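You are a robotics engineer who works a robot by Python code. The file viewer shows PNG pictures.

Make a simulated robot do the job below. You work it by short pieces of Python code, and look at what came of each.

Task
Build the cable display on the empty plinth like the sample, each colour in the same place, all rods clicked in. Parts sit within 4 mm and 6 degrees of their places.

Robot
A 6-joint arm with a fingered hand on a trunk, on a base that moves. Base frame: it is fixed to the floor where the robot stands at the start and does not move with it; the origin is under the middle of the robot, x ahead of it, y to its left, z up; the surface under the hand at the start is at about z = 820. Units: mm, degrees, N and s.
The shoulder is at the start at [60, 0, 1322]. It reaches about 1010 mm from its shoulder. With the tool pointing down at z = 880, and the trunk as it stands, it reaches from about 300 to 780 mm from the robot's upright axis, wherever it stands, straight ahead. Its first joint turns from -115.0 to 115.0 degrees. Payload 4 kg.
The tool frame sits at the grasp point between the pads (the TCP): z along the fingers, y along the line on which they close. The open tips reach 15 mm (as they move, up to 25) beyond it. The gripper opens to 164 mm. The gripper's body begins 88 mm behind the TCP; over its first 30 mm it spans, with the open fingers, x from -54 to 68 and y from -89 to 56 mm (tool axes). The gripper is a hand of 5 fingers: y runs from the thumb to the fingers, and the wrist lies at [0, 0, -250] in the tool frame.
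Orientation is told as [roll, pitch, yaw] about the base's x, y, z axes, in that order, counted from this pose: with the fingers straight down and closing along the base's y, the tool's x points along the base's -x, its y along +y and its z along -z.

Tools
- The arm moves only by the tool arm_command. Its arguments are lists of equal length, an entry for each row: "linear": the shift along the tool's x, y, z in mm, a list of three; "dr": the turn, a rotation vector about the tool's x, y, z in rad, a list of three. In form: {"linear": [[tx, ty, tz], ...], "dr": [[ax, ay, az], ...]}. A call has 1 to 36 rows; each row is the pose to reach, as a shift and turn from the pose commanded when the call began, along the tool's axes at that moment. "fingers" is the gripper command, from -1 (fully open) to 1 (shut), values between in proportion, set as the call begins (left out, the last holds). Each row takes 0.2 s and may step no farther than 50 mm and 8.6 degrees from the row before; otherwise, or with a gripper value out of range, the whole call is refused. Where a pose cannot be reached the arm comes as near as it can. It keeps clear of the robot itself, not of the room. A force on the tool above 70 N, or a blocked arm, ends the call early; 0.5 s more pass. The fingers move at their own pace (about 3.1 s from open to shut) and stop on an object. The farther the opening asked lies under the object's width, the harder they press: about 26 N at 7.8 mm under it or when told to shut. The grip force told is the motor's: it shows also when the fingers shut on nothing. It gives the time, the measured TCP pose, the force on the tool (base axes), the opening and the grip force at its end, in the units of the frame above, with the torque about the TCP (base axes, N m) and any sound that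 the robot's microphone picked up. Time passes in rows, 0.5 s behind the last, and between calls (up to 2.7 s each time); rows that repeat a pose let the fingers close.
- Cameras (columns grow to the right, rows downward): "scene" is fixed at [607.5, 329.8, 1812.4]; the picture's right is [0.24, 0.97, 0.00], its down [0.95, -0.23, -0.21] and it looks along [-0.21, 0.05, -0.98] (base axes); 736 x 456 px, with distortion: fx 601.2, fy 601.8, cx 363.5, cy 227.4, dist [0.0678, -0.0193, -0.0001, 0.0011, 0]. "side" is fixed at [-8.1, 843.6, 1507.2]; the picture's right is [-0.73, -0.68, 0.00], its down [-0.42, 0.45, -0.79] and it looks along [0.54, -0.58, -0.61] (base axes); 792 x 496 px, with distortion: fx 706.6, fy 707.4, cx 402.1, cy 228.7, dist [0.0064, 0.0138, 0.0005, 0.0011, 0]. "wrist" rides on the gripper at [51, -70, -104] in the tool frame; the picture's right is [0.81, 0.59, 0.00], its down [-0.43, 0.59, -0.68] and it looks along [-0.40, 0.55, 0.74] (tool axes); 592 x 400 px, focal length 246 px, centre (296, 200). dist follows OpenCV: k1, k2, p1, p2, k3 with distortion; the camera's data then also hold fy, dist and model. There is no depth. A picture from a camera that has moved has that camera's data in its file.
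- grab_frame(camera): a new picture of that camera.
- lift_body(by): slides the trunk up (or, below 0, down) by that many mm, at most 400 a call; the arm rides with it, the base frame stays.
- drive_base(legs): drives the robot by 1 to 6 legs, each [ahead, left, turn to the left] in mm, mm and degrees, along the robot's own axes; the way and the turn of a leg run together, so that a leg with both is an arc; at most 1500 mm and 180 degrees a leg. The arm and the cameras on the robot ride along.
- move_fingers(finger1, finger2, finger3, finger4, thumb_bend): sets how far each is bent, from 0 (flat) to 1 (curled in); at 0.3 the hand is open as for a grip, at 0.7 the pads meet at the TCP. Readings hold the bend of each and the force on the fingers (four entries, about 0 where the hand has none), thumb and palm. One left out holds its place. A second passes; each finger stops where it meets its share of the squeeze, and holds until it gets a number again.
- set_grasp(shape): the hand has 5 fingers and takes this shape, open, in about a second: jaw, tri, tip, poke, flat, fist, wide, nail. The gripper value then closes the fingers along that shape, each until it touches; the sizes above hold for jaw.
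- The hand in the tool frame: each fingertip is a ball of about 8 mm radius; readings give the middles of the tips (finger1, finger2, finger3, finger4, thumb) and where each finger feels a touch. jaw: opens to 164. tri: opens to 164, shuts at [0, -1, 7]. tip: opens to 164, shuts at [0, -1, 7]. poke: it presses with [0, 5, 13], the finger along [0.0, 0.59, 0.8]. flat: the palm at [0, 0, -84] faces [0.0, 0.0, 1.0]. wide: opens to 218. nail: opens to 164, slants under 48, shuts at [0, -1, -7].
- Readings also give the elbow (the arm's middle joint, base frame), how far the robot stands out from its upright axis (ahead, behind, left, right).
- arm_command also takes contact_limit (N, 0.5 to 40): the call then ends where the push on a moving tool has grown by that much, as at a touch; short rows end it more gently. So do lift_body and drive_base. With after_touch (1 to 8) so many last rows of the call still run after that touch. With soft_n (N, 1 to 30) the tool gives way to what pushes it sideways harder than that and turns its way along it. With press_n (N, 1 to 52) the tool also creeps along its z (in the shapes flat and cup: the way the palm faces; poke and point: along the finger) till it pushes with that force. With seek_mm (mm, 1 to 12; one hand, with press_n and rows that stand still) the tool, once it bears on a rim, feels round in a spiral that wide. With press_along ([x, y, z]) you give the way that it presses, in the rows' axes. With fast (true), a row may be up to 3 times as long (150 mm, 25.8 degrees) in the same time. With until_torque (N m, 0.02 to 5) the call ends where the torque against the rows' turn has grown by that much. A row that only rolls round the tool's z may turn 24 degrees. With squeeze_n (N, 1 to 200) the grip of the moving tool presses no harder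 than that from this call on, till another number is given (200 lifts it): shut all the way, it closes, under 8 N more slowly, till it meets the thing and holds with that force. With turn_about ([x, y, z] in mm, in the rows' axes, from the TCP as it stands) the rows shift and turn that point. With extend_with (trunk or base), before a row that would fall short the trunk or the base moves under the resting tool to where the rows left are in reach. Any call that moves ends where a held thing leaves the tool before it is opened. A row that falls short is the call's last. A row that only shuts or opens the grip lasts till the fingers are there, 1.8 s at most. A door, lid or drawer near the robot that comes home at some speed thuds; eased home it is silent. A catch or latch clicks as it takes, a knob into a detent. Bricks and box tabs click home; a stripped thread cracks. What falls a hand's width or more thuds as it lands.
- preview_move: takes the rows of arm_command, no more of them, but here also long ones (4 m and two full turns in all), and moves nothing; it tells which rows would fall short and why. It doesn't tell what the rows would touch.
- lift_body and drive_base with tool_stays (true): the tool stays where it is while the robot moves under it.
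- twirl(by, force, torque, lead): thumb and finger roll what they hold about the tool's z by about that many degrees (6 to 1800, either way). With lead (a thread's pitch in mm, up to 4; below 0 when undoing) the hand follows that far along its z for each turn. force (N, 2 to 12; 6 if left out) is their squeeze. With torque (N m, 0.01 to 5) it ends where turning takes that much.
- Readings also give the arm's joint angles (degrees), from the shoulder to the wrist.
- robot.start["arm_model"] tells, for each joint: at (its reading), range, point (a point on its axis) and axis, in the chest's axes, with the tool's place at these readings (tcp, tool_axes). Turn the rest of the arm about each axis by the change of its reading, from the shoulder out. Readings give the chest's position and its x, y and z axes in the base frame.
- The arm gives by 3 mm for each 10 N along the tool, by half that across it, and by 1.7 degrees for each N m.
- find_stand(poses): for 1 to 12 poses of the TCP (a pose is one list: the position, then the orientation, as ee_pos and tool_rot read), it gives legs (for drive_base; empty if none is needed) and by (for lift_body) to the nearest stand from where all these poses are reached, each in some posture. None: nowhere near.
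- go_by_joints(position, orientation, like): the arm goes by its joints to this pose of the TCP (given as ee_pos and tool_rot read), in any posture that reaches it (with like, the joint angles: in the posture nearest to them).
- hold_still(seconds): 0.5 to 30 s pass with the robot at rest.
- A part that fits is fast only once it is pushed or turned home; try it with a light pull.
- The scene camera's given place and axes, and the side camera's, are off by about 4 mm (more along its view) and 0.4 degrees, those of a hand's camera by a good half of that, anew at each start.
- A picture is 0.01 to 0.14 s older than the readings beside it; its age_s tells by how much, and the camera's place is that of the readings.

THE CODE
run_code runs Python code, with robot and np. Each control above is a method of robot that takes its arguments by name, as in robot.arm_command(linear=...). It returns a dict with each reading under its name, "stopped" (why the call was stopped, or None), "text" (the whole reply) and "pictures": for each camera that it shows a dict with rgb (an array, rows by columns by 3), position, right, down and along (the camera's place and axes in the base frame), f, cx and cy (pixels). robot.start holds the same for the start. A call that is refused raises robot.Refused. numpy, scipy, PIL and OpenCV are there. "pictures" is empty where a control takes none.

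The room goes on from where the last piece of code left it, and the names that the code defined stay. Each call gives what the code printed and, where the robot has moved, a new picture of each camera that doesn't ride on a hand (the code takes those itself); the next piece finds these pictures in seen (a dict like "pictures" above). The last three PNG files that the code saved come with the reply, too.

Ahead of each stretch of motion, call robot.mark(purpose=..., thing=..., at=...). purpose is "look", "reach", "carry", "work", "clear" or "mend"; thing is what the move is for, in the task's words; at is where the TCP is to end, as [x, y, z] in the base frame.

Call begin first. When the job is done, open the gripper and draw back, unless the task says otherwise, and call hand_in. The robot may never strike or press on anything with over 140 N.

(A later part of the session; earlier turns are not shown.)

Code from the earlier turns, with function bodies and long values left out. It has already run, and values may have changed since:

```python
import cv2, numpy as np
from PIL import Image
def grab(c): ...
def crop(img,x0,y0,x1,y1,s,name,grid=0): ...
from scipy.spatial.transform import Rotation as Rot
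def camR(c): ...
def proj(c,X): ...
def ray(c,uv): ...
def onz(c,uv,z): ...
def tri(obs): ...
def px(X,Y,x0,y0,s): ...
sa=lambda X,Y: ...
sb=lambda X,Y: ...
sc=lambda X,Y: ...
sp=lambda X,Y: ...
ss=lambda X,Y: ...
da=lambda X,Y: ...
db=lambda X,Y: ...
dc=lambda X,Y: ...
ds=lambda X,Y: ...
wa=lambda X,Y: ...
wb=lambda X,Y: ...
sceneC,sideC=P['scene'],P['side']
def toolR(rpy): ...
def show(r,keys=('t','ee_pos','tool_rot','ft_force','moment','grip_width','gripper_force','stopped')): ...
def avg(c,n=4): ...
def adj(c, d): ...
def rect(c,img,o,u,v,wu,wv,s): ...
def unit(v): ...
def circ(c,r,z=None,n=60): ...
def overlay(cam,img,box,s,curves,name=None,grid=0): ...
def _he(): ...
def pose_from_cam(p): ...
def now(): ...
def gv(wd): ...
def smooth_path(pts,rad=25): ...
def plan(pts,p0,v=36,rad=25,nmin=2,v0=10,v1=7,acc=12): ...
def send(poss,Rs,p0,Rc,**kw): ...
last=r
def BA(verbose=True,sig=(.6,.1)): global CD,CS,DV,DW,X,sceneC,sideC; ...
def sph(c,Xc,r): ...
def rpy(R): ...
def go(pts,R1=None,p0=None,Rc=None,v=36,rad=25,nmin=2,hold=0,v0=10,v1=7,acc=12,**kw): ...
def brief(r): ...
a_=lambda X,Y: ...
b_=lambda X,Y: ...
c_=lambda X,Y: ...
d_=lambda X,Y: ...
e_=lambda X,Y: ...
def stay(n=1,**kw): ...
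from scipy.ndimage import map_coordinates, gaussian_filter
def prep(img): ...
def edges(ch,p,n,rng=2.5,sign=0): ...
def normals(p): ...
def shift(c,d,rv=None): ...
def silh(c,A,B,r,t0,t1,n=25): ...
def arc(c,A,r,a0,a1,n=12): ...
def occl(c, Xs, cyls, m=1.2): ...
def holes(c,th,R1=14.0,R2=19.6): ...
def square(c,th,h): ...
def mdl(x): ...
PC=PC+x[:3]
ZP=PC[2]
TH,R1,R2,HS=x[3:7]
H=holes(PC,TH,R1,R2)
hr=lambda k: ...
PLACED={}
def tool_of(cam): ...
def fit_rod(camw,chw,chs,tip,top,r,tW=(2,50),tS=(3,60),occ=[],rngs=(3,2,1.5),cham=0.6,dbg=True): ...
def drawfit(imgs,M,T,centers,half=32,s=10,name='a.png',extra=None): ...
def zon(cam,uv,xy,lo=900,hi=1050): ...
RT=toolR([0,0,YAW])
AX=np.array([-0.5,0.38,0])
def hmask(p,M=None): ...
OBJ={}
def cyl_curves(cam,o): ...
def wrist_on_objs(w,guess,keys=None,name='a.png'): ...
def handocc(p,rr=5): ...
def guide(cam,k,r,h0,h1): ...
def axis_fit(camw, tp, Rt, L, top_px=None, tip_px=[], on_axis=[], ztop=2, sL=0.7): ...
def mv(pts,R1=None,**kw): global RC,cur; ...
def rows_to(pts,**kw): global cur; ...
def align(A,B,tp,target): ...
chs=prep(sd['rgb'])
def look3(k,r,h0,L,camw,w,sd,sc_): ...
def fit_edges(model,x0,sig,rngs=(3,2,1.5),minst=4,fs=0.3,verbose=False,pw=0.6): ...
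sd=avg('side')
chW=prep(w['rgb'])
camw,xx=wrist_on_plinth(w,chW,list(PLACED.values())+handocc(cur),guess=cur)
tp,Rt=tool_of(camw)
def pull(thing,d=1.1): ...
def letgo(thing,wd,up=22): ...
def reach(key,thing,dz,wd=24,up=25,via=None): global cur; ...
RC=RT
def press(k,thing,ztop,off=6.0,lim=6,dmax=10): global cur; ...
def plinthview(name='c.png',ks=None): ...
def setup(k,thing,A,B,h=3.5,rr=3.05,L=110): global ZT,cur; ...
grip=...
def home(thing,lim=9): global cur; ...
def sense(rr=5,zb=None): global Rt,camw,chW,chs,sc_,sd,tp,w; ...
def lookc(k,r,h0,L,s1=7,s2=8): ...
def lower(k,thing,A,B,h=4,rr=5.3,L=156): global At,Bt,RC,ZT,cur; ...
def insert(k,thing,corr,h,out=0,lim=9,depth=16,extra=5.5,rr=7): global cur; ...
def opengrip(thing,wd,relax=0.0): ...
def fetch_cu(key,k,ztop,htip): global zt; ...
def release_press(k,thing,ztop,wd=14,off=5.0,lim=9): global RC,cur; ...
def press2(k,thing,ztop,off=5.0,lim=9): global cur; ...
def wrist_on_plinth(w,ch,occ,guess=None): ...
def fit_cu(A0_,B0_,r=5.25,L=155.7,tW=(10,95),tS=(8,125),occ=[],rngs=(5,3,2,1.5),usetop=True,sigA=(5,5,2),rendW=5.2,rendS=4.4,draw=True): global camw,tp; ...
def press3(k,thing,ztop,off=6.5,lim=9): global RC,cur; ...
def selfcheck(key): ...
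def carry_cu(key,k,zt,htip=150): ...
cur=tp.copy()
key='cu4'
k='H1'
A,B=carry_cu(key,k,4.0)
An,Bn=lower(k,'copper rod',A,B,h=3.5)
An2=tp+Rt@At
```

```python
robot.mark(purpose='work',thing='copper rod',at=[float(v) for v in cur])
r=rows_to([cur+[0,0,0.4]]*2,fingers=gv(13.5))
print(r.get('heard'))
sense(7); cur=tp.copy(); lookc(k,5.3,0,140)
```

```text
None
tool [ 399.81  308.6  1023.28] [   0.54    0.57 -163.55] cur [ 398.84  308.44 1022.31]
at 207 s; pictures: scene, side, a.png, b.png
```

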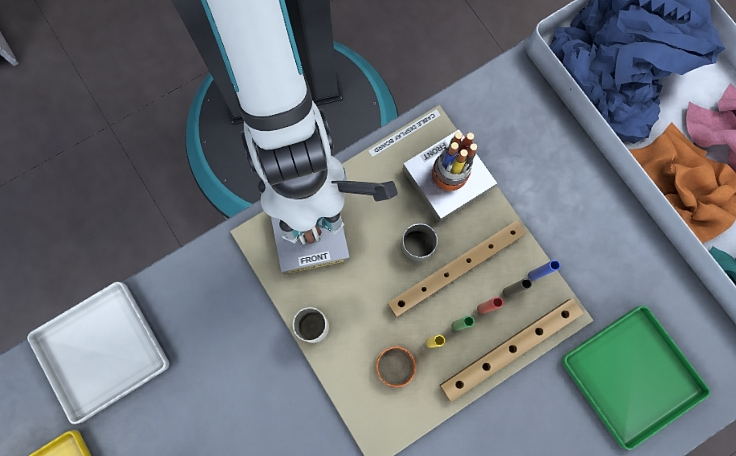

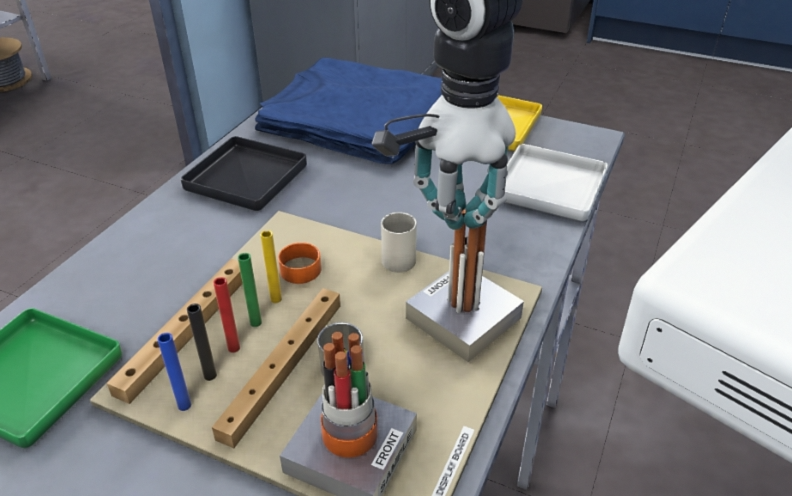

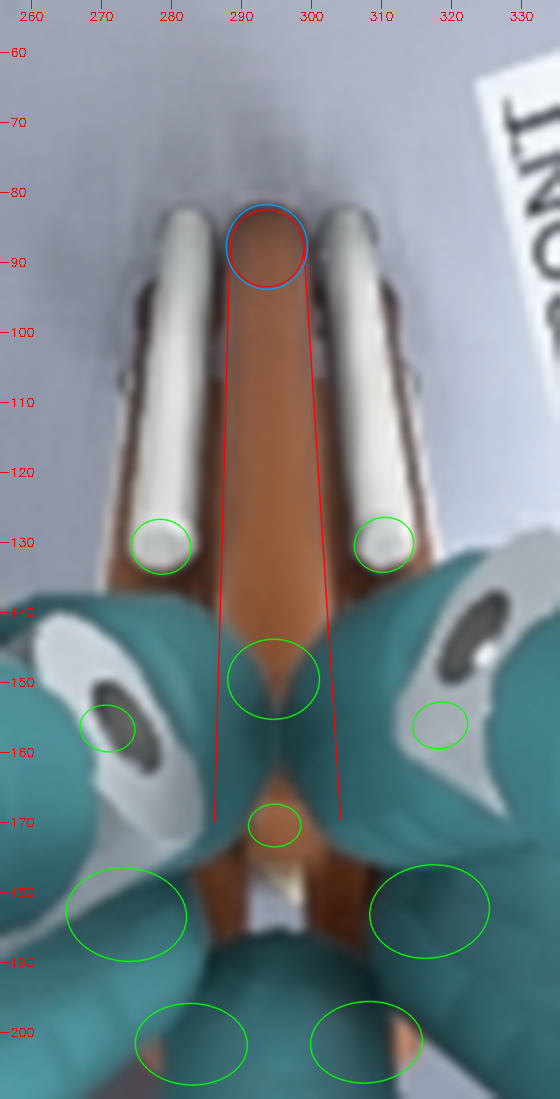

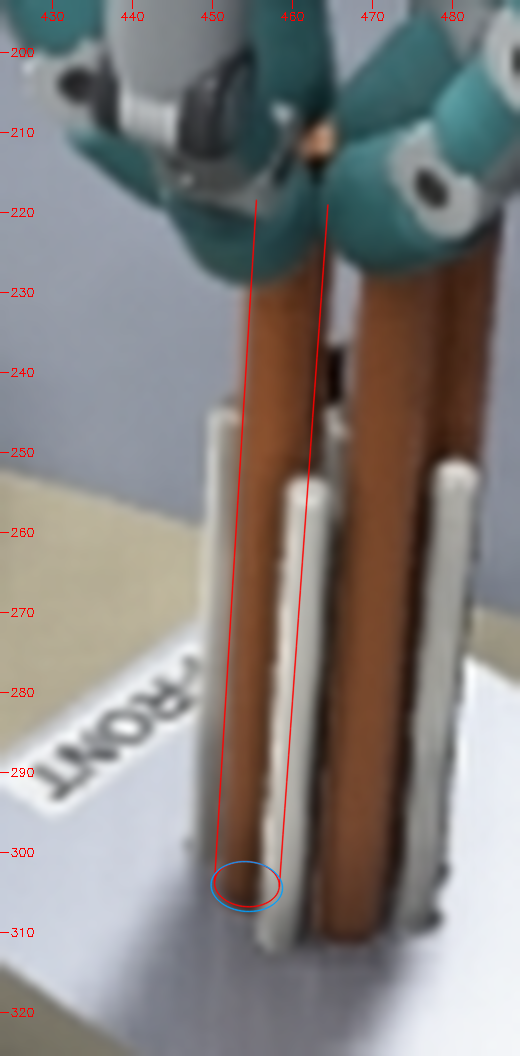

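```python
r=press3(k,'copper rod',ZP+140)
print(r.get('heard'),cur)
```

```text
t: 208.5 | ee_pos: [398.3, 314.1, 1024.5] | tool_rot: [-0.2, 0.2, -163.8] | ft_force: [-2.4, -3.2, 4.5] | moment: [-0.12, 0.04, 0.02] | grip_width: 0.0 | gripper_force: 11.5 | stopped: stopped in row 7: the force on the tool changed by as much as was asked; the commanded pose now lies on the row's line, as far along as the tool got
   heard : snap
   stopped in row 7 : the force on the tool changed by as much as was asked; the commanded pose now lies on the row's line, as far along as the tool got
   cam pose [ 400.81  314.   1025.1 ] [   0.03    0.27 -163.54]
[[8.4, -3.3, 8.4], [6.4, 6.2, 10.6], [-3.2, 6.7, 9.9], [-6.4, -3.4, 11.3], [-0.6, -7.9, 7.5]]
tool [ 400.78  313.74 1025.51] [   0.03    0.26 -163.54] cur [ 401.81  314.76 1025.1 ]
tool over seated top 18.859851960661558
snap [ 400.78  313.74 1025.51]
at 208 s; pictures: scene, side, a.png, b.png
```

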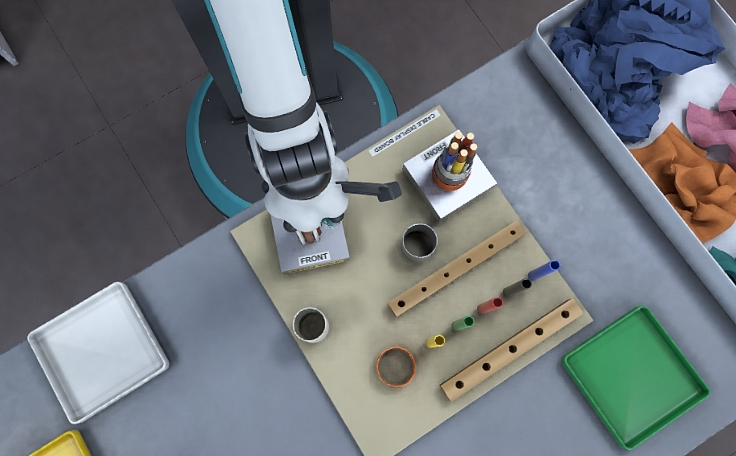

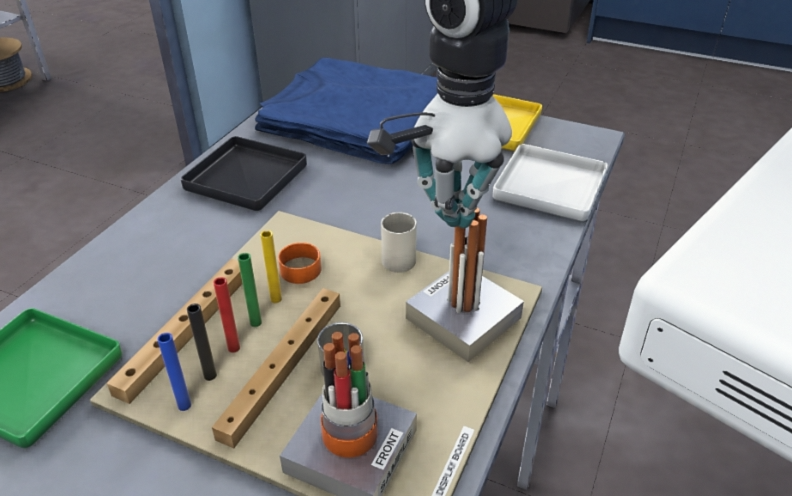

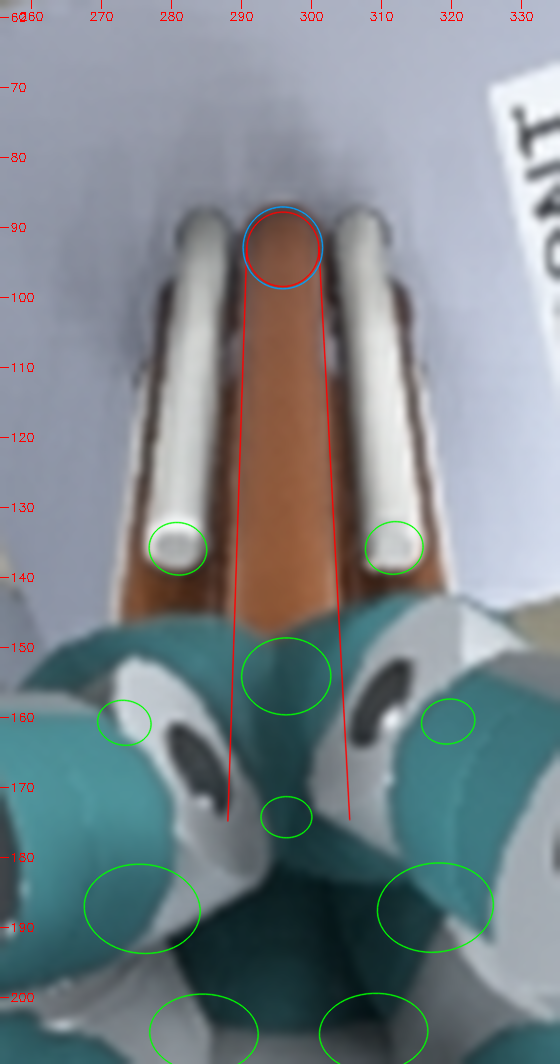

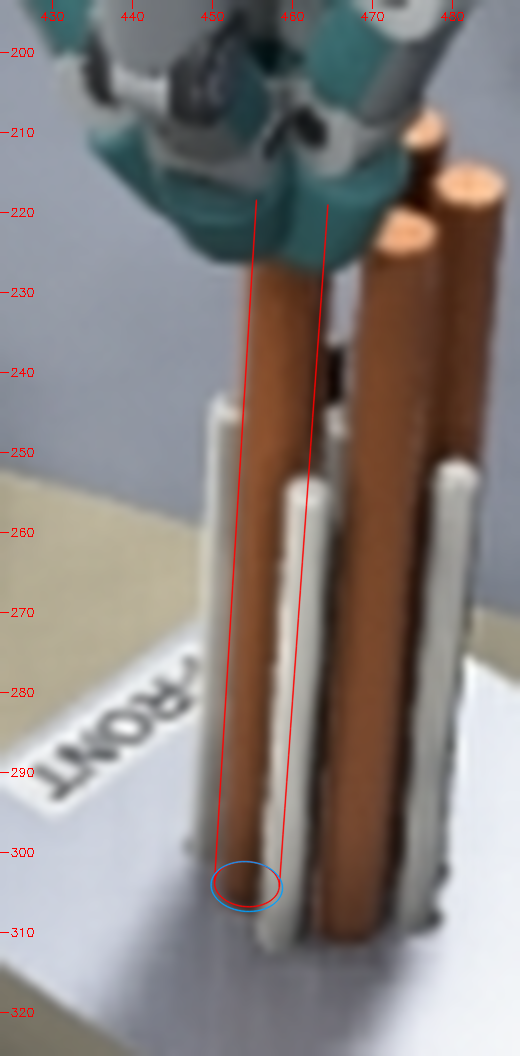

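```python
PLACED[k]=(H[k][0],H[k][1],ZP,ZP+140,5.25)
key='blue';k='H1';g=OBJ[key]['B']
e=reach(key,'blue sleeve',2.5,wd=32,via=[np.r_[cur[:2],1054],np.r_[g[:2]+[-60,-130],1045],g+[-3,-5,62]]); print(last.get('heard'))
plinthview('c.png'); e2=selfcheck(key)
```

```text
t: 212.0 | ee_pos: [545.8, 634.7, 948.4] | tool_rot: [-0.3, 0.3, -163.8] | ft_force: [-0.6, 1.1, 0.5] | moment: [-0.02, -0.01, -0.02] | grip_width: 30.6 | gripper_force: 0.0 | stopped: None
   cam pose [546.   635.27 948.77] [  -0.18    0.24 -163.58]
rms 0.116
tool [546.34 634.67 949.21] [  -0.19    0.26 -163.58] cur [545.94 632.26 950.22] top in tool [-1.07  2.21  1.48]
None
self: top in tool [-1.38  2.57  1.63] top px [296.53 190.59] readings z 2.18257217861526 1.6539788833396187
at 212 s; pictures: scene, side, a.png, b.png, c.png
```

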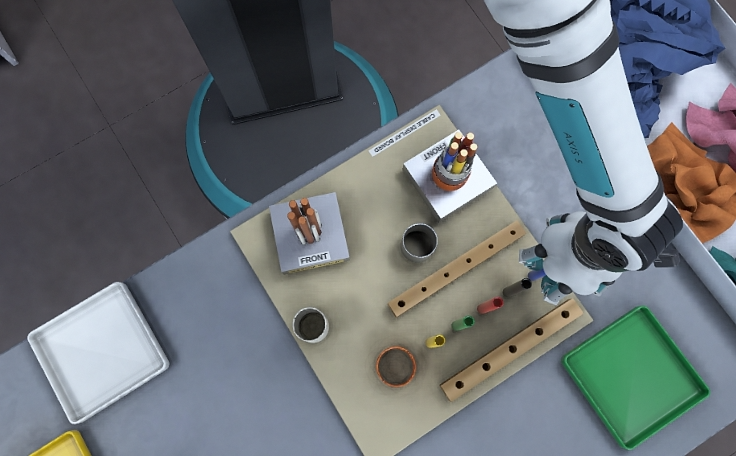

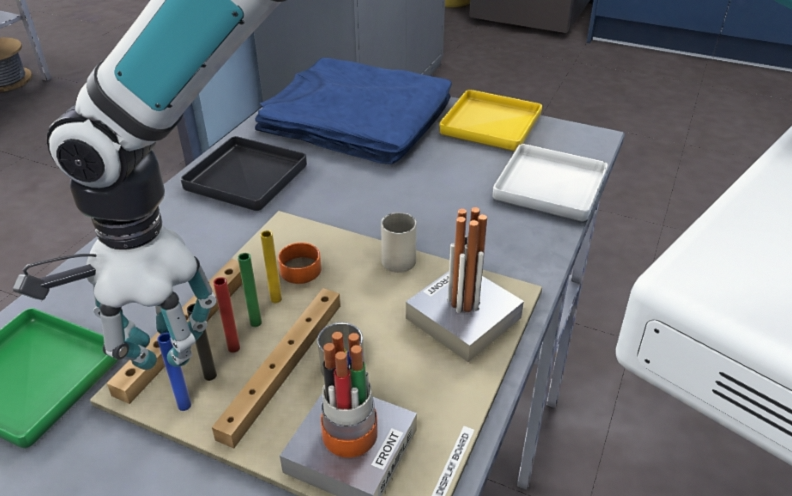

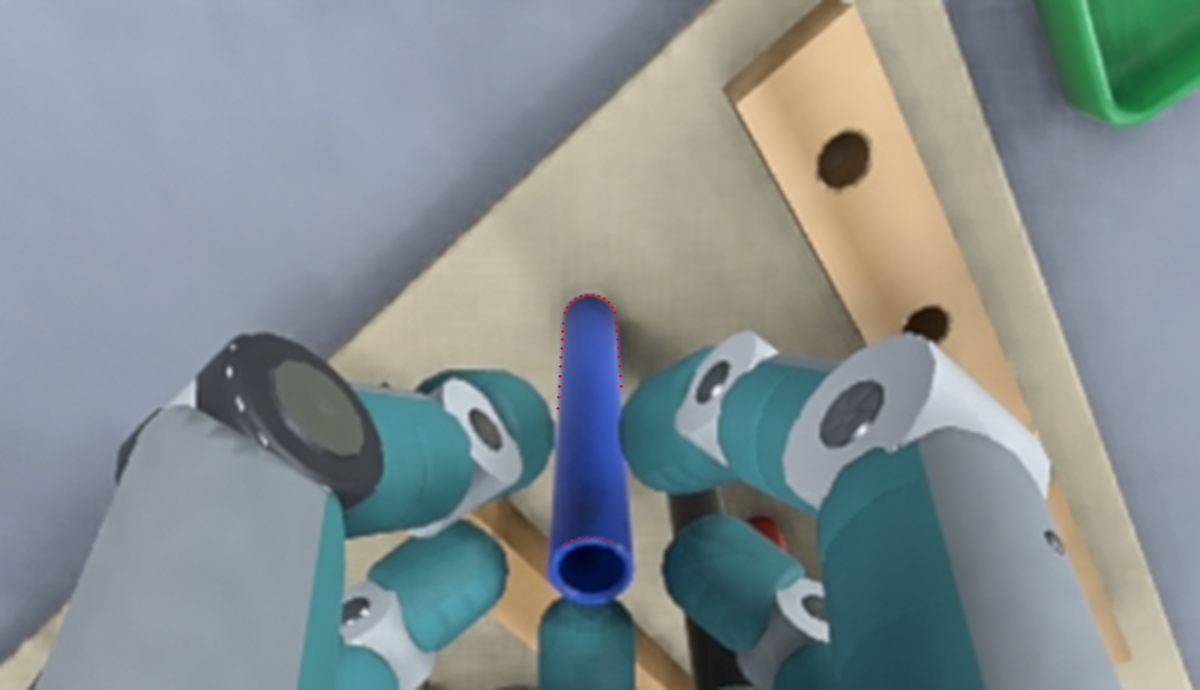

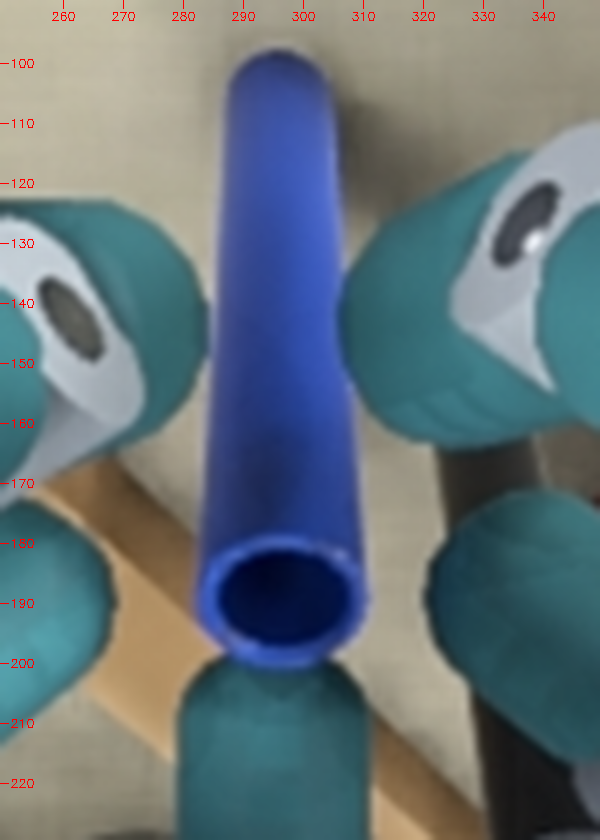

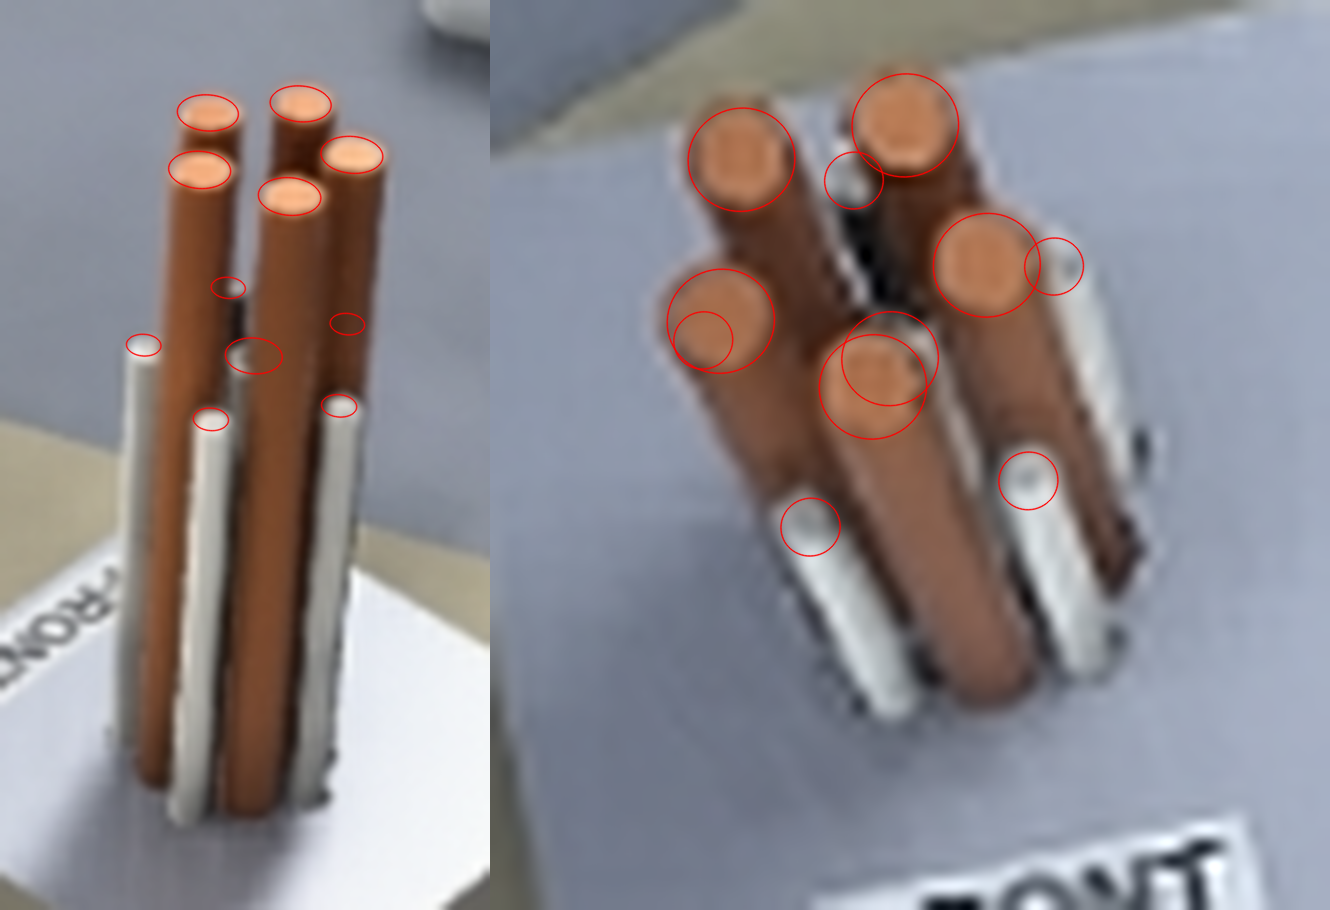

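```python
em=(e+e2)/2
r=grip('blue sleeve',em,1.8,1,14)
w=avg('wrist'); crop(w['rgb'],250,90,350,230,6,'b.png',10); print(r['t'])
```

```text
GRIP 9.8 11.3 [3.8, 3.5, 3.8, 3.2, 3.8, 0.0] [[13.5, -3.8, 7.7], [9.5, 12.0, 7.3], [-8.6, 12.1, 5.8], [-13.0, -3.4, 7.7], [0.5, -12.8, 5.7]] [0.6, 0.5, -0.1] [[6.4, -1.3, 7.0], [5.0, 6.4, 6.7], [-4.0, 7.9, 8.1], [-7.4, -1.2, 8.5], [-1.3, -6.9, 6.9]]
213.9
at 214 s; pictures: scene, side, b.png
```

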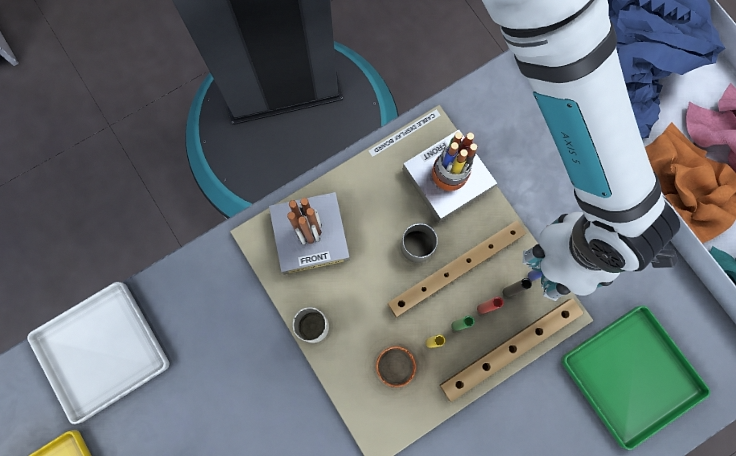

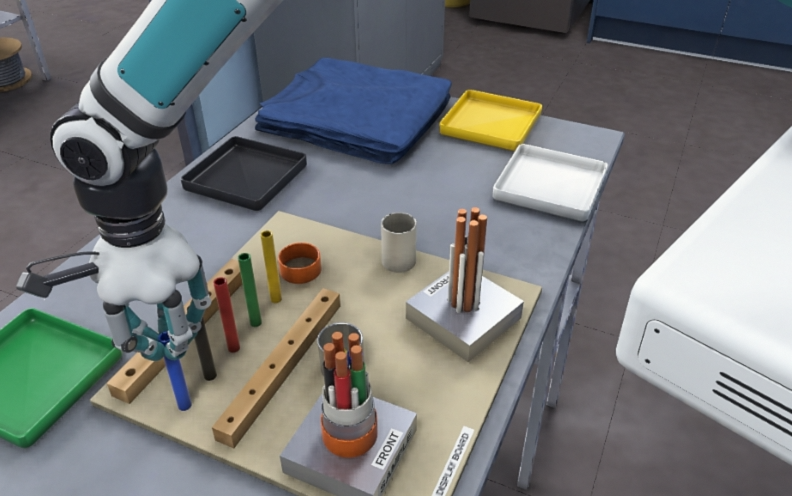

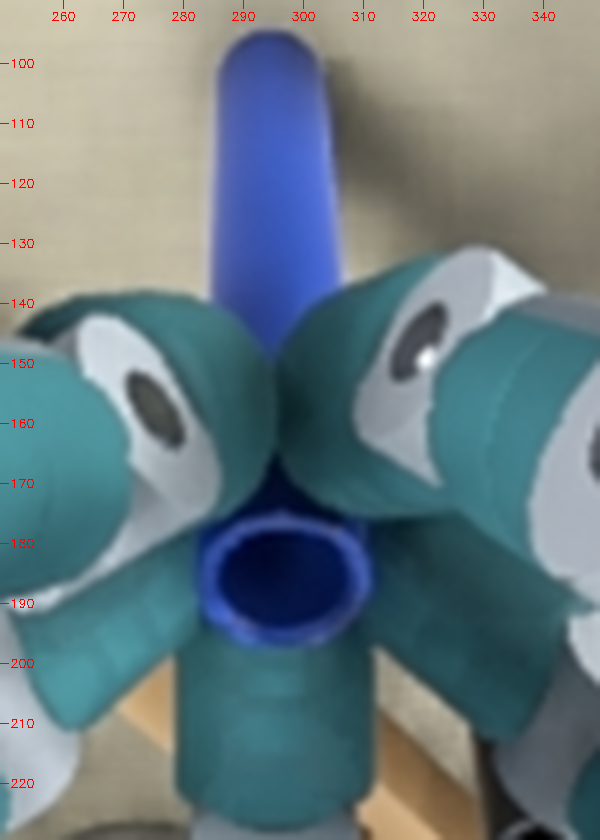

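```python
LS=116.1; RS=7.9
def sense_s(zb):
    sense(RS+2.5,zb)
def looks(k,h0,s1=7,s2=8):
    ex=[(circ(np.array([p[0],p[1],p[3]]),p[4]),(0,255,0)) for p in PLACED.values() if p[3]>ZP+100]
    def gd(cam):
        A=H[k]+[0,0,h0]; return [(e_,(255,0,0)) for e_ in silh(cam,A,A+[0,0,LS],RS,0,LS,n=2)]+[(arc(cam,A,RS,-90,90,n=20),(255,0,0))]
    overlay(camw,w['rgb'],(256,65,336,210),s1,gd(camw)+ex,'a.png',10)
    c=proj(sideC,H[k]+[0,0,h0])[0]
    overlay(sideC,sd['rgb'],(c[0]-30,c[1]-90,c[0]+35,c[1]+42),s2,gd(sideC)+ex,'b.png',10)
def fit_sl(A0_,B0_,k,rngs=(5,3,2,1.5),sigA=(4,4,1.5),tW=(5,62),tS=(5,90),usetop=True):
    global camw,tp
    occ=list(PLACED.values())
    def geo(x):
        A=A0_+x[:3]; B=B0_+np.r_[x[3:5],x[2]+x[6]]; return A,B,RS+x[5]
    def mdl(x):
        A,B,rr=geo(x); out=[]; cw=shift(camw,x[7:10])
        for cam,ch,tt in((cw,chW,tW),(sideC,chs,tS)):
            for e in silh(cam,A,B,rr,*tt): out.append((ch,proj(cam,e),occl(cam,e,occ)))
            e=arc(cam,A,rr-0.1,-60,60,n=20); out.append((ch,proj(cam,e),occl(cam,e,occ)))
        if usetop:
            out.append((chW,proj(cw,arc(cw,B,rr-0.1,-45,45,n=10)),None)); out.append((chW,proj(cw,arc(cw,B,rr-0.1,95,265,n=18)),None))
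        return out
    x,T=fit_edges(mdl,np.zeros(10),list(sigA)+[1,1,.3,.3,.5,.5,.5],rngs=rngs,verbose=True)
    A,B,rr=geo(x); M=mdl(x)
    camw=shift(camw,x[7:10]); tp=tp+x[7:10]; print('cam shift',x[7:10])
    drawfit([(w['rgb'],chW),(sd['rgb'],chs)],M,T,[proj(camw,A+(B-A)*.6)[0],proj(sideC,A+(B-A)*.35)[0]],half=68,s=5,name='c.png')
    print('tip-hole',A-H[k],'top-hole',B-H[k],'r',round(rr,2),'L',np.linalg.norm(B-A).round(2),'tip in tool',Rt.T@(A-tp),'top in tool',Rt.T@(B-tp))
    return A,B
def carry_sl(key,k,zt,htip=148):
    hov=np.r_[H[k][:2],ZP+htip+LS+zt]-RT@AX
    robot.mark(purpose='carry',thing=key+' sleeve',at=hov.round(1).tolist())
    d=unit(np.r_[cur[:2]-hov[:2],0])
    r=mv([np.r_[cur[:2],hov[2]-25],hov+d*60+[0,0,12],hov],rad=[45,30],v=42,v0=7,v1=6,acc=8); brief(r); print(r['fingertips'],r['finger forces'])
    OBJ.pop(key); sense_s(ZP+htip); looks(k,htip)
    B0=tp+Rt@(AX+[0,0,zt]); return fit_sl(B0-[0,0,LS],B0,k)
A,B=carry_sl(key,k,1.8)
```

```text
t: 217.8 | ee_pos: [398.6, 307.4, 1129.3] | tool_rot: [-0.2, -0.2, -163.5] | ft_force: [-0.1, 0.4, -0.6] | moment: [0.07, 0.0, -0.01] | grip_width: 9.0 | gripper_force: 13.8 | stopped: None
   touch : [[7.0, -2.2, 5.4], [6.1, 6.9, 7.3], [-4.5, 7.2, 6.6], [-5.1, -1.1, 6.2], [0.4, -5.9, 6.0]]
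   cam pose [ 399.73  306.47 1131.62] [  -0.03   -0.17 -163.52]
[[11.2, -2.9, 5.5], [8.4, 10.2, 6.9], [-8.9, 10.7, 7.2], [-11.3, -3.6, 6.4], [-0.2, -10.8, 5.3]] [10.0, 14.0, 13.5, 11.5, 15.3, 0.0]
tool [ 400.93  307.41 1132.14] [  -0.04   -0.15 -163.51] cur [ 399.65  308.63 1132.55]
rms 0.191
cam shift [-0.62 -0.88  0.43]
tip-hole [  0.12  -0.92 148.42] top-hole [  1.24  -1.74 264.46] r 7.72 L 116.05 tip in tool [ -0.36  -0.84 117.51] top in tool [0.16 0.2  1.46]
at 218 s; pictures: scene, side, a.png, b.png, c.png
```

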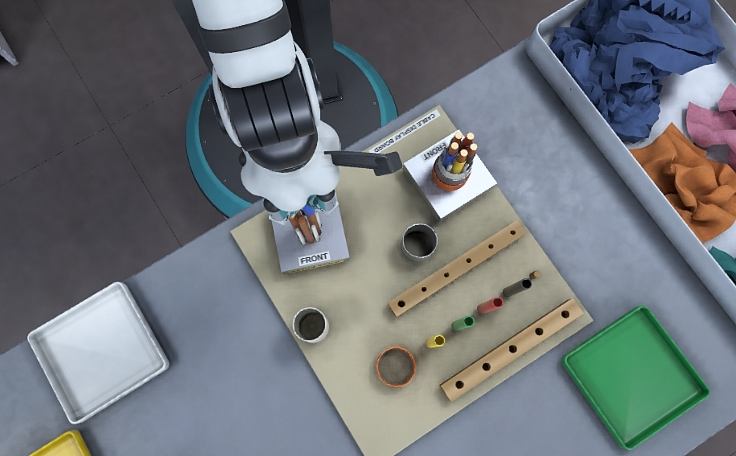

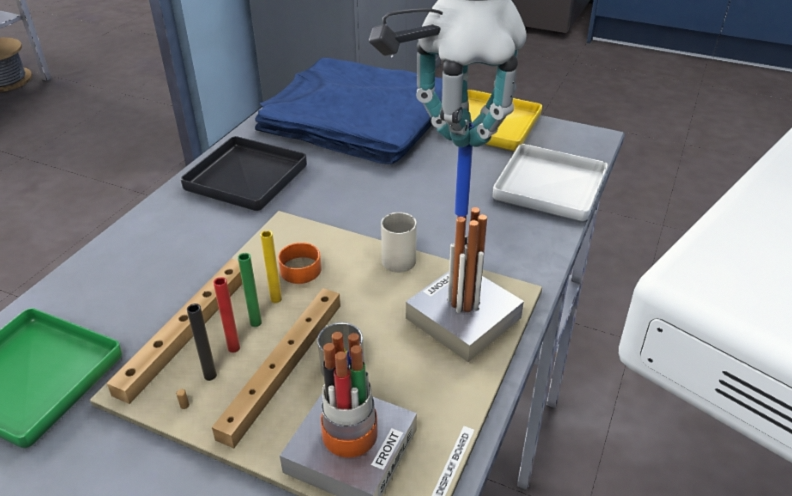

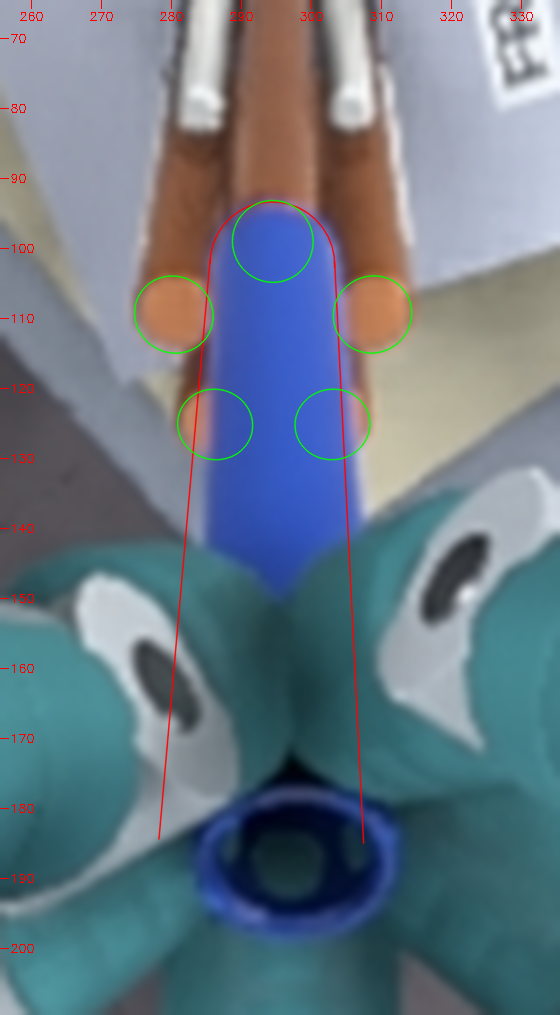

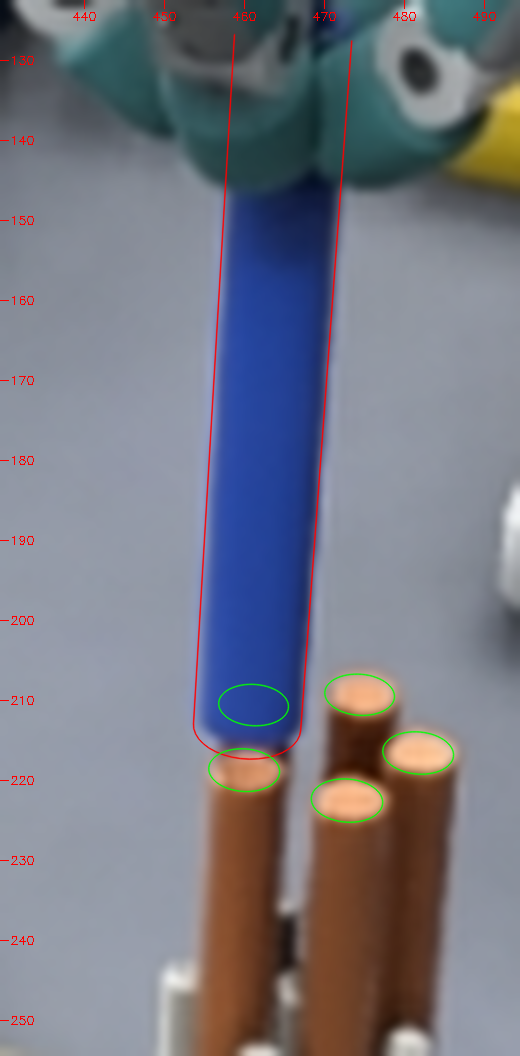

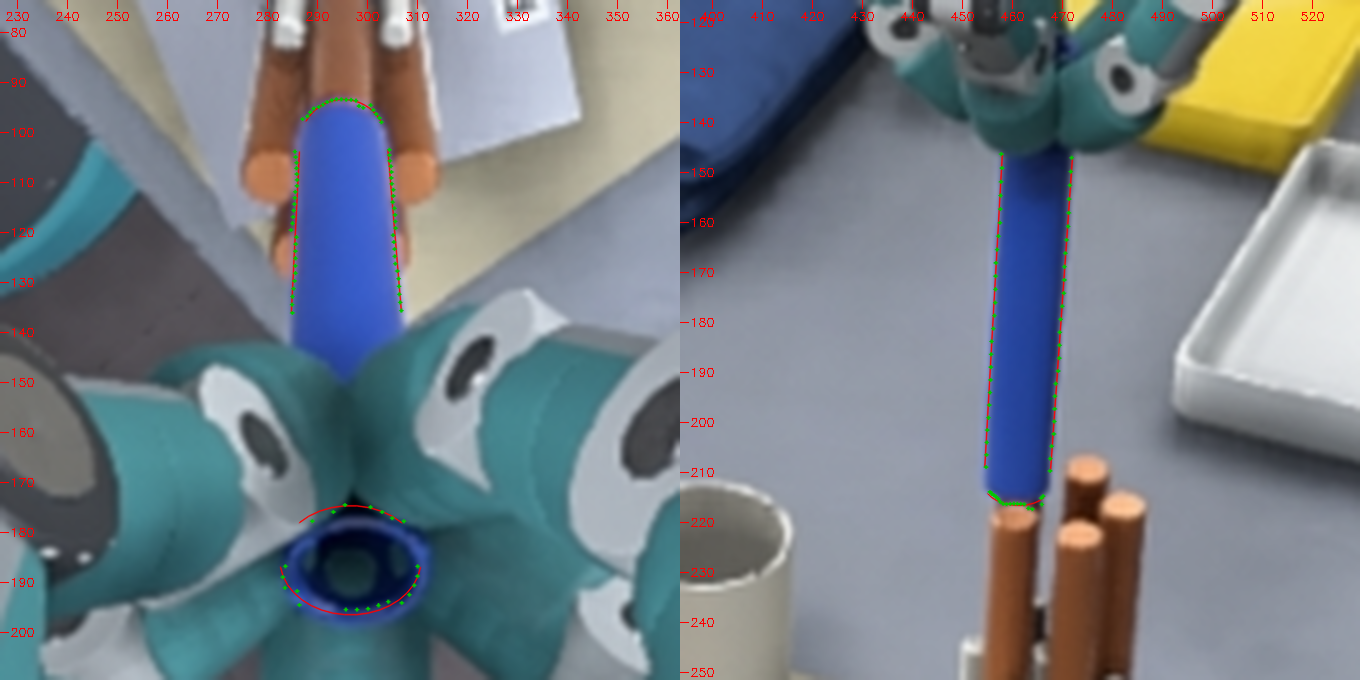

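```python
def top_px(img,c0=(296.5,187),a=14.3,b=10.9,show=True):
    # outer ellipse of the sleeve's top rim: where the colour stops being that of the teal fingers
    im=img.astype(float); s=im.sum(2)+12
    f=np.stack([im[...,i]/s for i in range(3)],-1)
    teal=np.median(f[205:215,288:304].reshape(-1,3),0)
    d=gaussian_filter(np.linalg.norm(f-teal,axis=2),.5)
    return d
sense_s(ZP+148)
d=top_px(w['rgb'])
o=[crop(w['rgb'],275,165,320,210,14,None,5),crop(np.repeat(np.clip(d*900,0,255).astype(np.uint8)[...,None],3,2),275,165,320,210,14,None,5)]
Image.fromarray(np.hstack(o)).save('a.png')
for zt in (0,1,2):
    P=tp+Rt@(AX+[0,0,zt]); q=proj(camw,circ(P,7.9)); print(zt,q.min(0),q.max(0))
B0=tp+Rt@(AX+[0,0,1]); A,B=fit_sl(B0-[0,0,LS],B0,k,usetop=False)
```

```text
tool [ 400.93  307.42 1132.15] [  -0.03   -0.15 -163.51] cur [ 399.65  308.63 1132.55]
0 [281.1  176.75] [310.5  199.29]
1 [281.18 175.58] [310.42 198.09]
2 [281.27 174.42] [310.34 196.9 ]
rms 0.179
cam shift [-0.69 -0.72  0.29]
tip-hole [ -0.    -0.57 148.88] top-hole [  1.24  -1.94 264.98] r 7.76 L 116.11 tip in tool [ -0.37  -1.02 116.91] top in tool [0.12 0.58 0.81]
at 218 s; pictures: a.png, c.png
```

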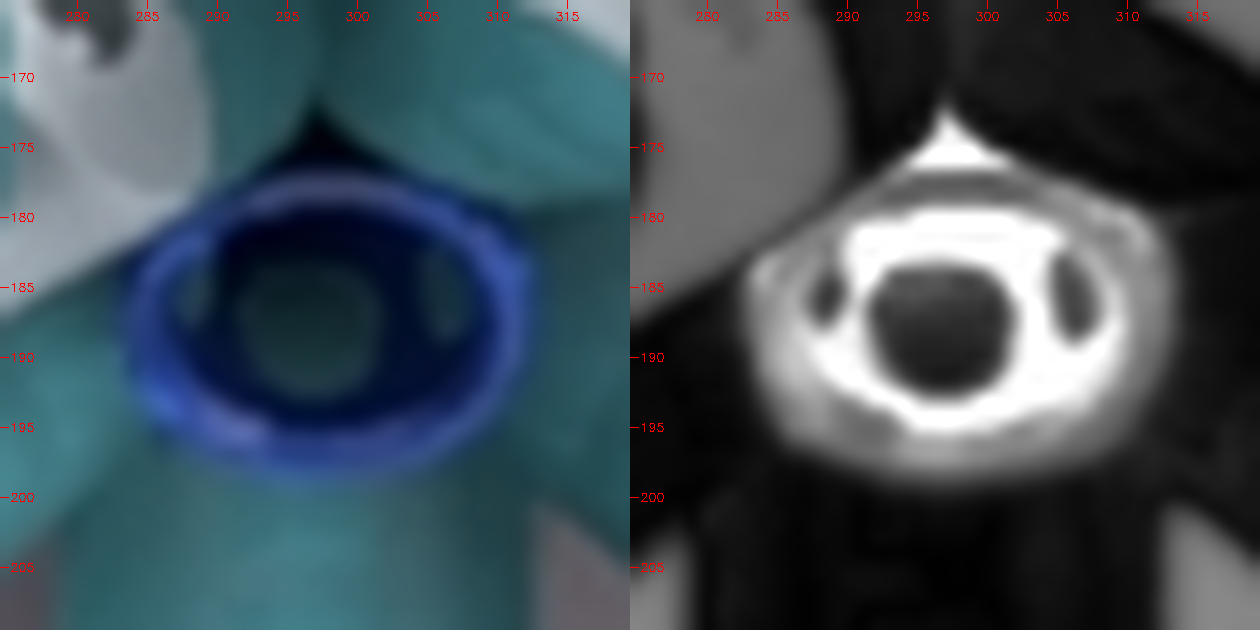

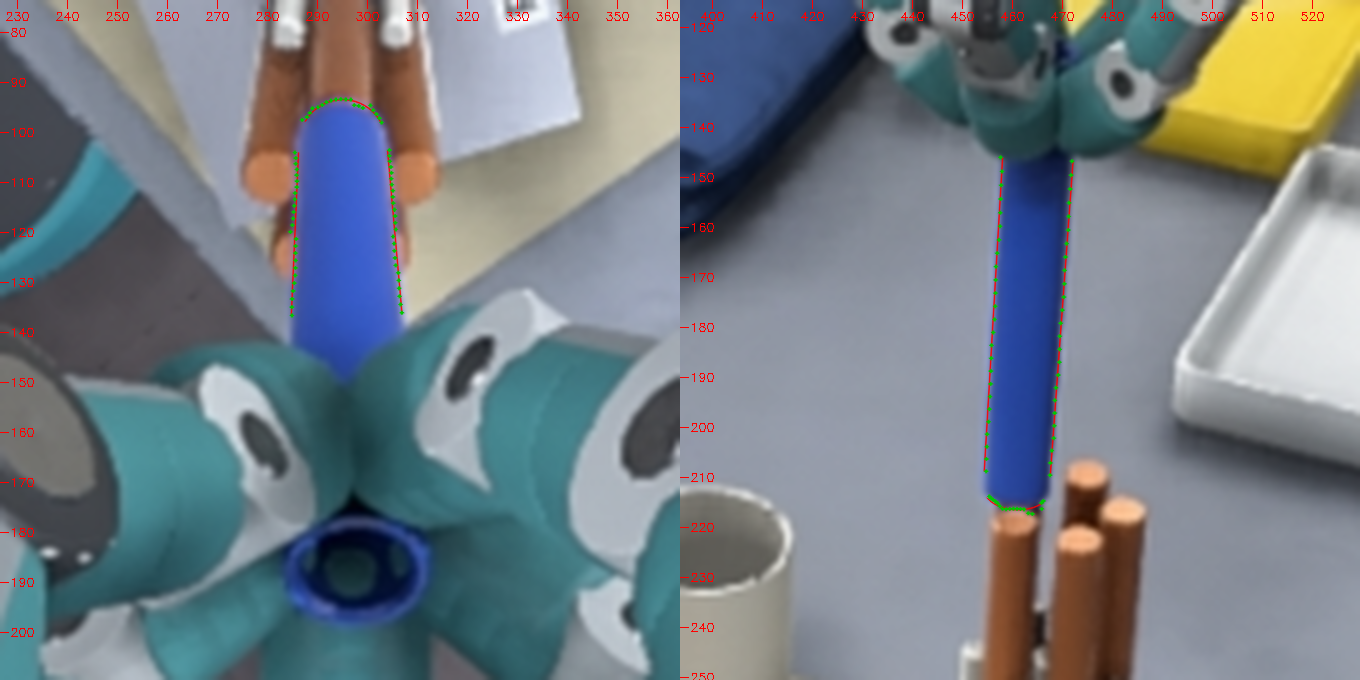

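```python
def rim_ch(img):
    im=img.astype(float); s=im.sum(2)+12
    f=np.stack([im[...,i]/s for i in range(3)],-1)
    teal=np.median(f[205:215,288:304].reshape(-1,3),0)
    d=gaussian_filter(np.clip(np.linalg.norm(f-teal,axis=2),0.04,0.13),.6)*700
    return [d,d,d]
def joint(A0_,B0_,k,rngs=(3,2,1.5),tW=(5,62),tS=(5,90),bottom=True,rot=.15,sigA=(3,3,1.5),sigB=(1.5,1.5)):
    global camw,tp,Rt
    occ=list(PLACED.values()); chR=rim_ch(w['rgb']); c0=camw
    held=(*A0_[:2],A0_[2],B0_[2],RS+.8); hand=(cur[0],cur[1],cur[2]-16,cur[2]+10,32)
    def geo(x):
        A=A0_+x[:3]; B=B0_+np.r_[x[3:5],x[2]+x[6]]; return A,B,7.8+x[5]
    def cams(x):
        cs=dict(sideC); cs['cx']=sideC['cx']+x[13]; cs['cy']=sideC['cy']+x[14]
        return shift(c0,x[7:10],x[10:13]),cs
    def mdl(x):
        A,B,rr=geo(x); out=[]; cw,cs=cams(x)
        for cam,ch,tt in((cw,chW,tW),(cs,chs,tS)):
            for e in silh(cam,A,B,rr,*tt): out.append((ch,proj(cam,e),occl(cam,e,occ)))
            if bottom:
                e=arc(cam,A+[0,0,.7],rr-0.05,-55,55,n=16); out.append((ch,proj(cam,e),occl(cam,e,occ)))
        out.append((chR,proj(cw,arc(cw,B-[0,0,.5],rr,85,275,n=20)),None))
        oc0=occ+[held,hand]
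        for e in square(PC,TH,HS):
            p=proj(cw,e); out.append((chW,p,occl(cw,e,oc0)*hmask(p)))
        for kk,o in PLACED.items():
            if o[4]>6: continue
            oc=[q for q in oc0 if q is not o]; T_=np.array([o[0],o[1],o[3]]); white=o[3]<ZP+100
            e=circ(T_-[0,0,.4*white],o[4]-.1*white,n=20); p=proj(cw,e); out.append((chW,p,occl(cw,e,oc)*hmask(p)*(p[:,1]<140)*(.5 if white else 1)))
            if not white:
                out.append((chs,proj(cs,e),occl(cs,e,oc)))
                for e in silh(cs,T_-[0,0,20],T_,o[4],0,17,n=8): out.append((chs,proj(cs,e),occl(cs,e,oc)*.6))
        return out
    x,T=fit_edges(mdl,np.zeros(15),list(sigA)+list(sigB)+[.2,.3,1.5,1.5,1.5,rot,rot,rot,.3,.3],rngs=rngs,verbose=True)
    A,B,rr=geo(x); M=mdl(x); camw,cs=cams(x); tp,Rt=tool_of(camw); print('cam shift',x[7:10],x[10:13],'side px',x[13:])
    M=[(chW if c is chR else c,p,m) for c,p,m in M]
    drawfit([(w['rgb'],chW),(sd['rgb'],chs)],M,T,[proj(camw,A+(B-A)*.6)[0]-[0,4],proj(sideC,A+(B-A)*.35)[0]],half=68,s=5,name='c.png')
    print('tip-hole',A-H[k],'top-hole',B-H[k],'r',round(rr,2),'L',np.linalg.norm(B-A).round(2),'tip in tool',Rt.T@(A-tp),'top in tool',Rt.T@(B-tp))
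    return A,B
import time; t0=time.time()
sense_s(ZP+148); B0=tp+Rt@np.array([.3,.8,.7]); A,B=joint(A,B0,k); print(time.time()-t0)
```

```text
tool [ 400.93  307.43 1132.16] [  -0.03   -0.15 -163.51] cur [ 399.65  308.63 1132.55]
rms 0.154
cam shift [-0.54 -0.44 -0.26] [ 0.07 -0.07  0.06] side px [ 0.55 -0.01]
tip-hole [  0.46   0.27 148.86] top-hole [  1.75  -2.28 264.93] r 7.83 L 116.1 tip in tool [ -0.3   -1.36 116.26] top in tool [0.07 1.3  0.19]
67.141850233078
at 218 s; pictures: c.png
```

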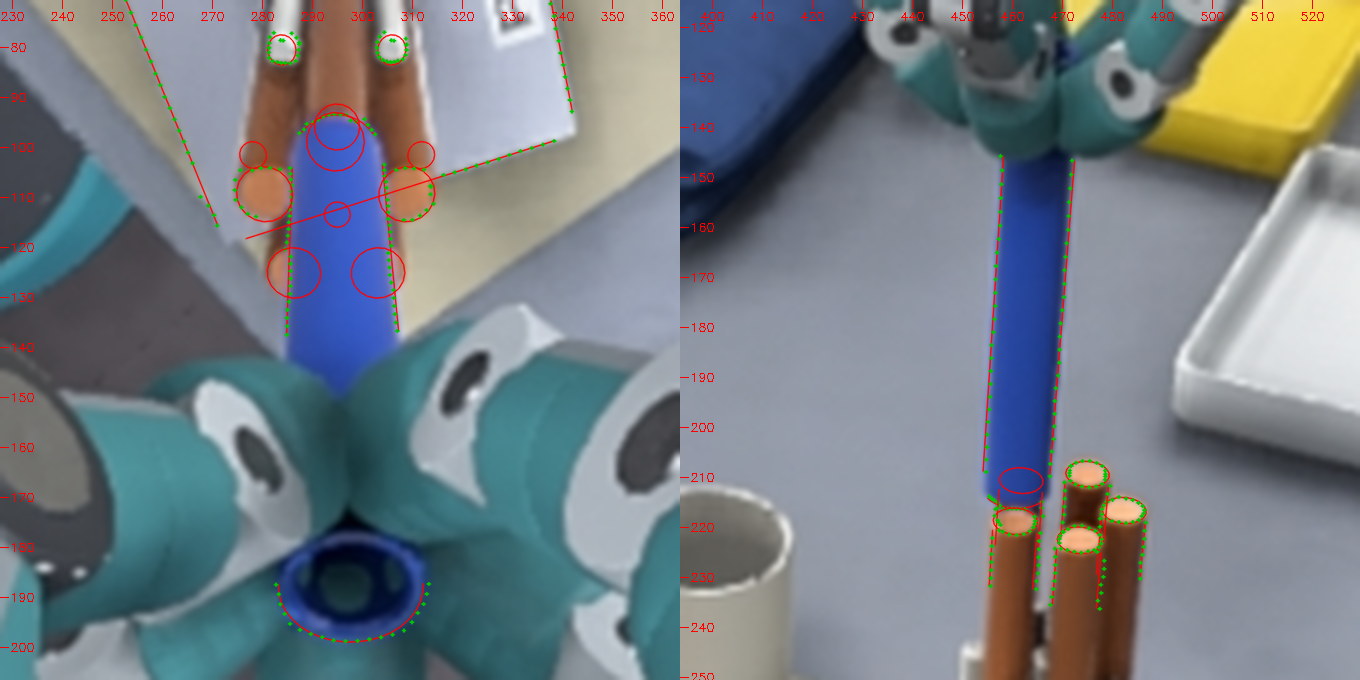

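```python
def thread(key,k,A,B,h1=122,lim=3.0):
    global cur,At,Bt,RC
    cur=tp.copy(); At=Rt.T@(A-tp); Bt=Rt.T@(B-tp); h0=A[2]-ZP
    p1,Rf=align(A,B,tp,H[k]+[0,0,h0]); R1=Rf@RC; print('move',p1-cur,'turn',np.degrees(Rot.from_matrix(Rf).magnitude()))
    hs=[h0-1.0]+list(np.arange(h0-3,137,-2.0))+list(np.arange(134,h1-.1,-4.0))
    poss=[p1+[0,0,h-h0] for h in hs]
    robot.mark(purpose='work',thing=key+' sleeve',at=poss[-1].round(1).tolist())
    r=send(poss,[R1]*len(poss),cur,RC,contact_limit=lim); RC=R1
    cur=poss[-1].copy() if not r['stopped'] else np.r_[poss[-1][:2],now()[0][2]+.6]
    brief(r); print(r['finger forces'])
    sense_s(cur[2]-LS-1); An=tp+Rt@At; Bn=tp+Rt@Bt; print('predicted tip-hole',An-H[k],'top-hole',Bn-H[k]); looks(k,An[2]-ZP)
    return r,An,Bn
A=H[k]+[0.35,-0.3,148.7]; B=H[k]+[1.9,-1.9,264.8]
r,An,Bn=thread(key,k,A,B)
```

```text
move [-1.9  1.9  0. ] turn 1.0991595622261667
t: 220.3 | ee_pos: [396.6, 309.1, 1103.5] | tool_rot: [0.8, 0.3, -163.7] | ft_force: [-0.1, -0.6, -0.5] | moment: [0.03, 0.0, 0.03] | grip_width: 10.1 | gripper_force: 13.4 | stopped: None
   touch : [[7.3, -3.1, 5.8], [5.4, 6.8, 6.1], [-4.0, 7.4, 6.4], [-6.5, -1.5, 7.5], [-0.3, -5.8, 5.9]]
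   cam pose [ 396.97  310.11 1105.27] [   0.84    0.41 -163.61]
[9.7, 16.0, 13.5, 11.7, 16.7, 0.1]
tool [ 398.05  308.01 1105.12] [   0.83    0.43 -163.6 ] cur [ 398.69  308.97 1105.07]
predicted tip-hole [ -0.69  -0.85 122.05] top-hole [ -0.64  -0.96 238.17]
at 220 s; pictures: scene, side, a.png, b.png
```

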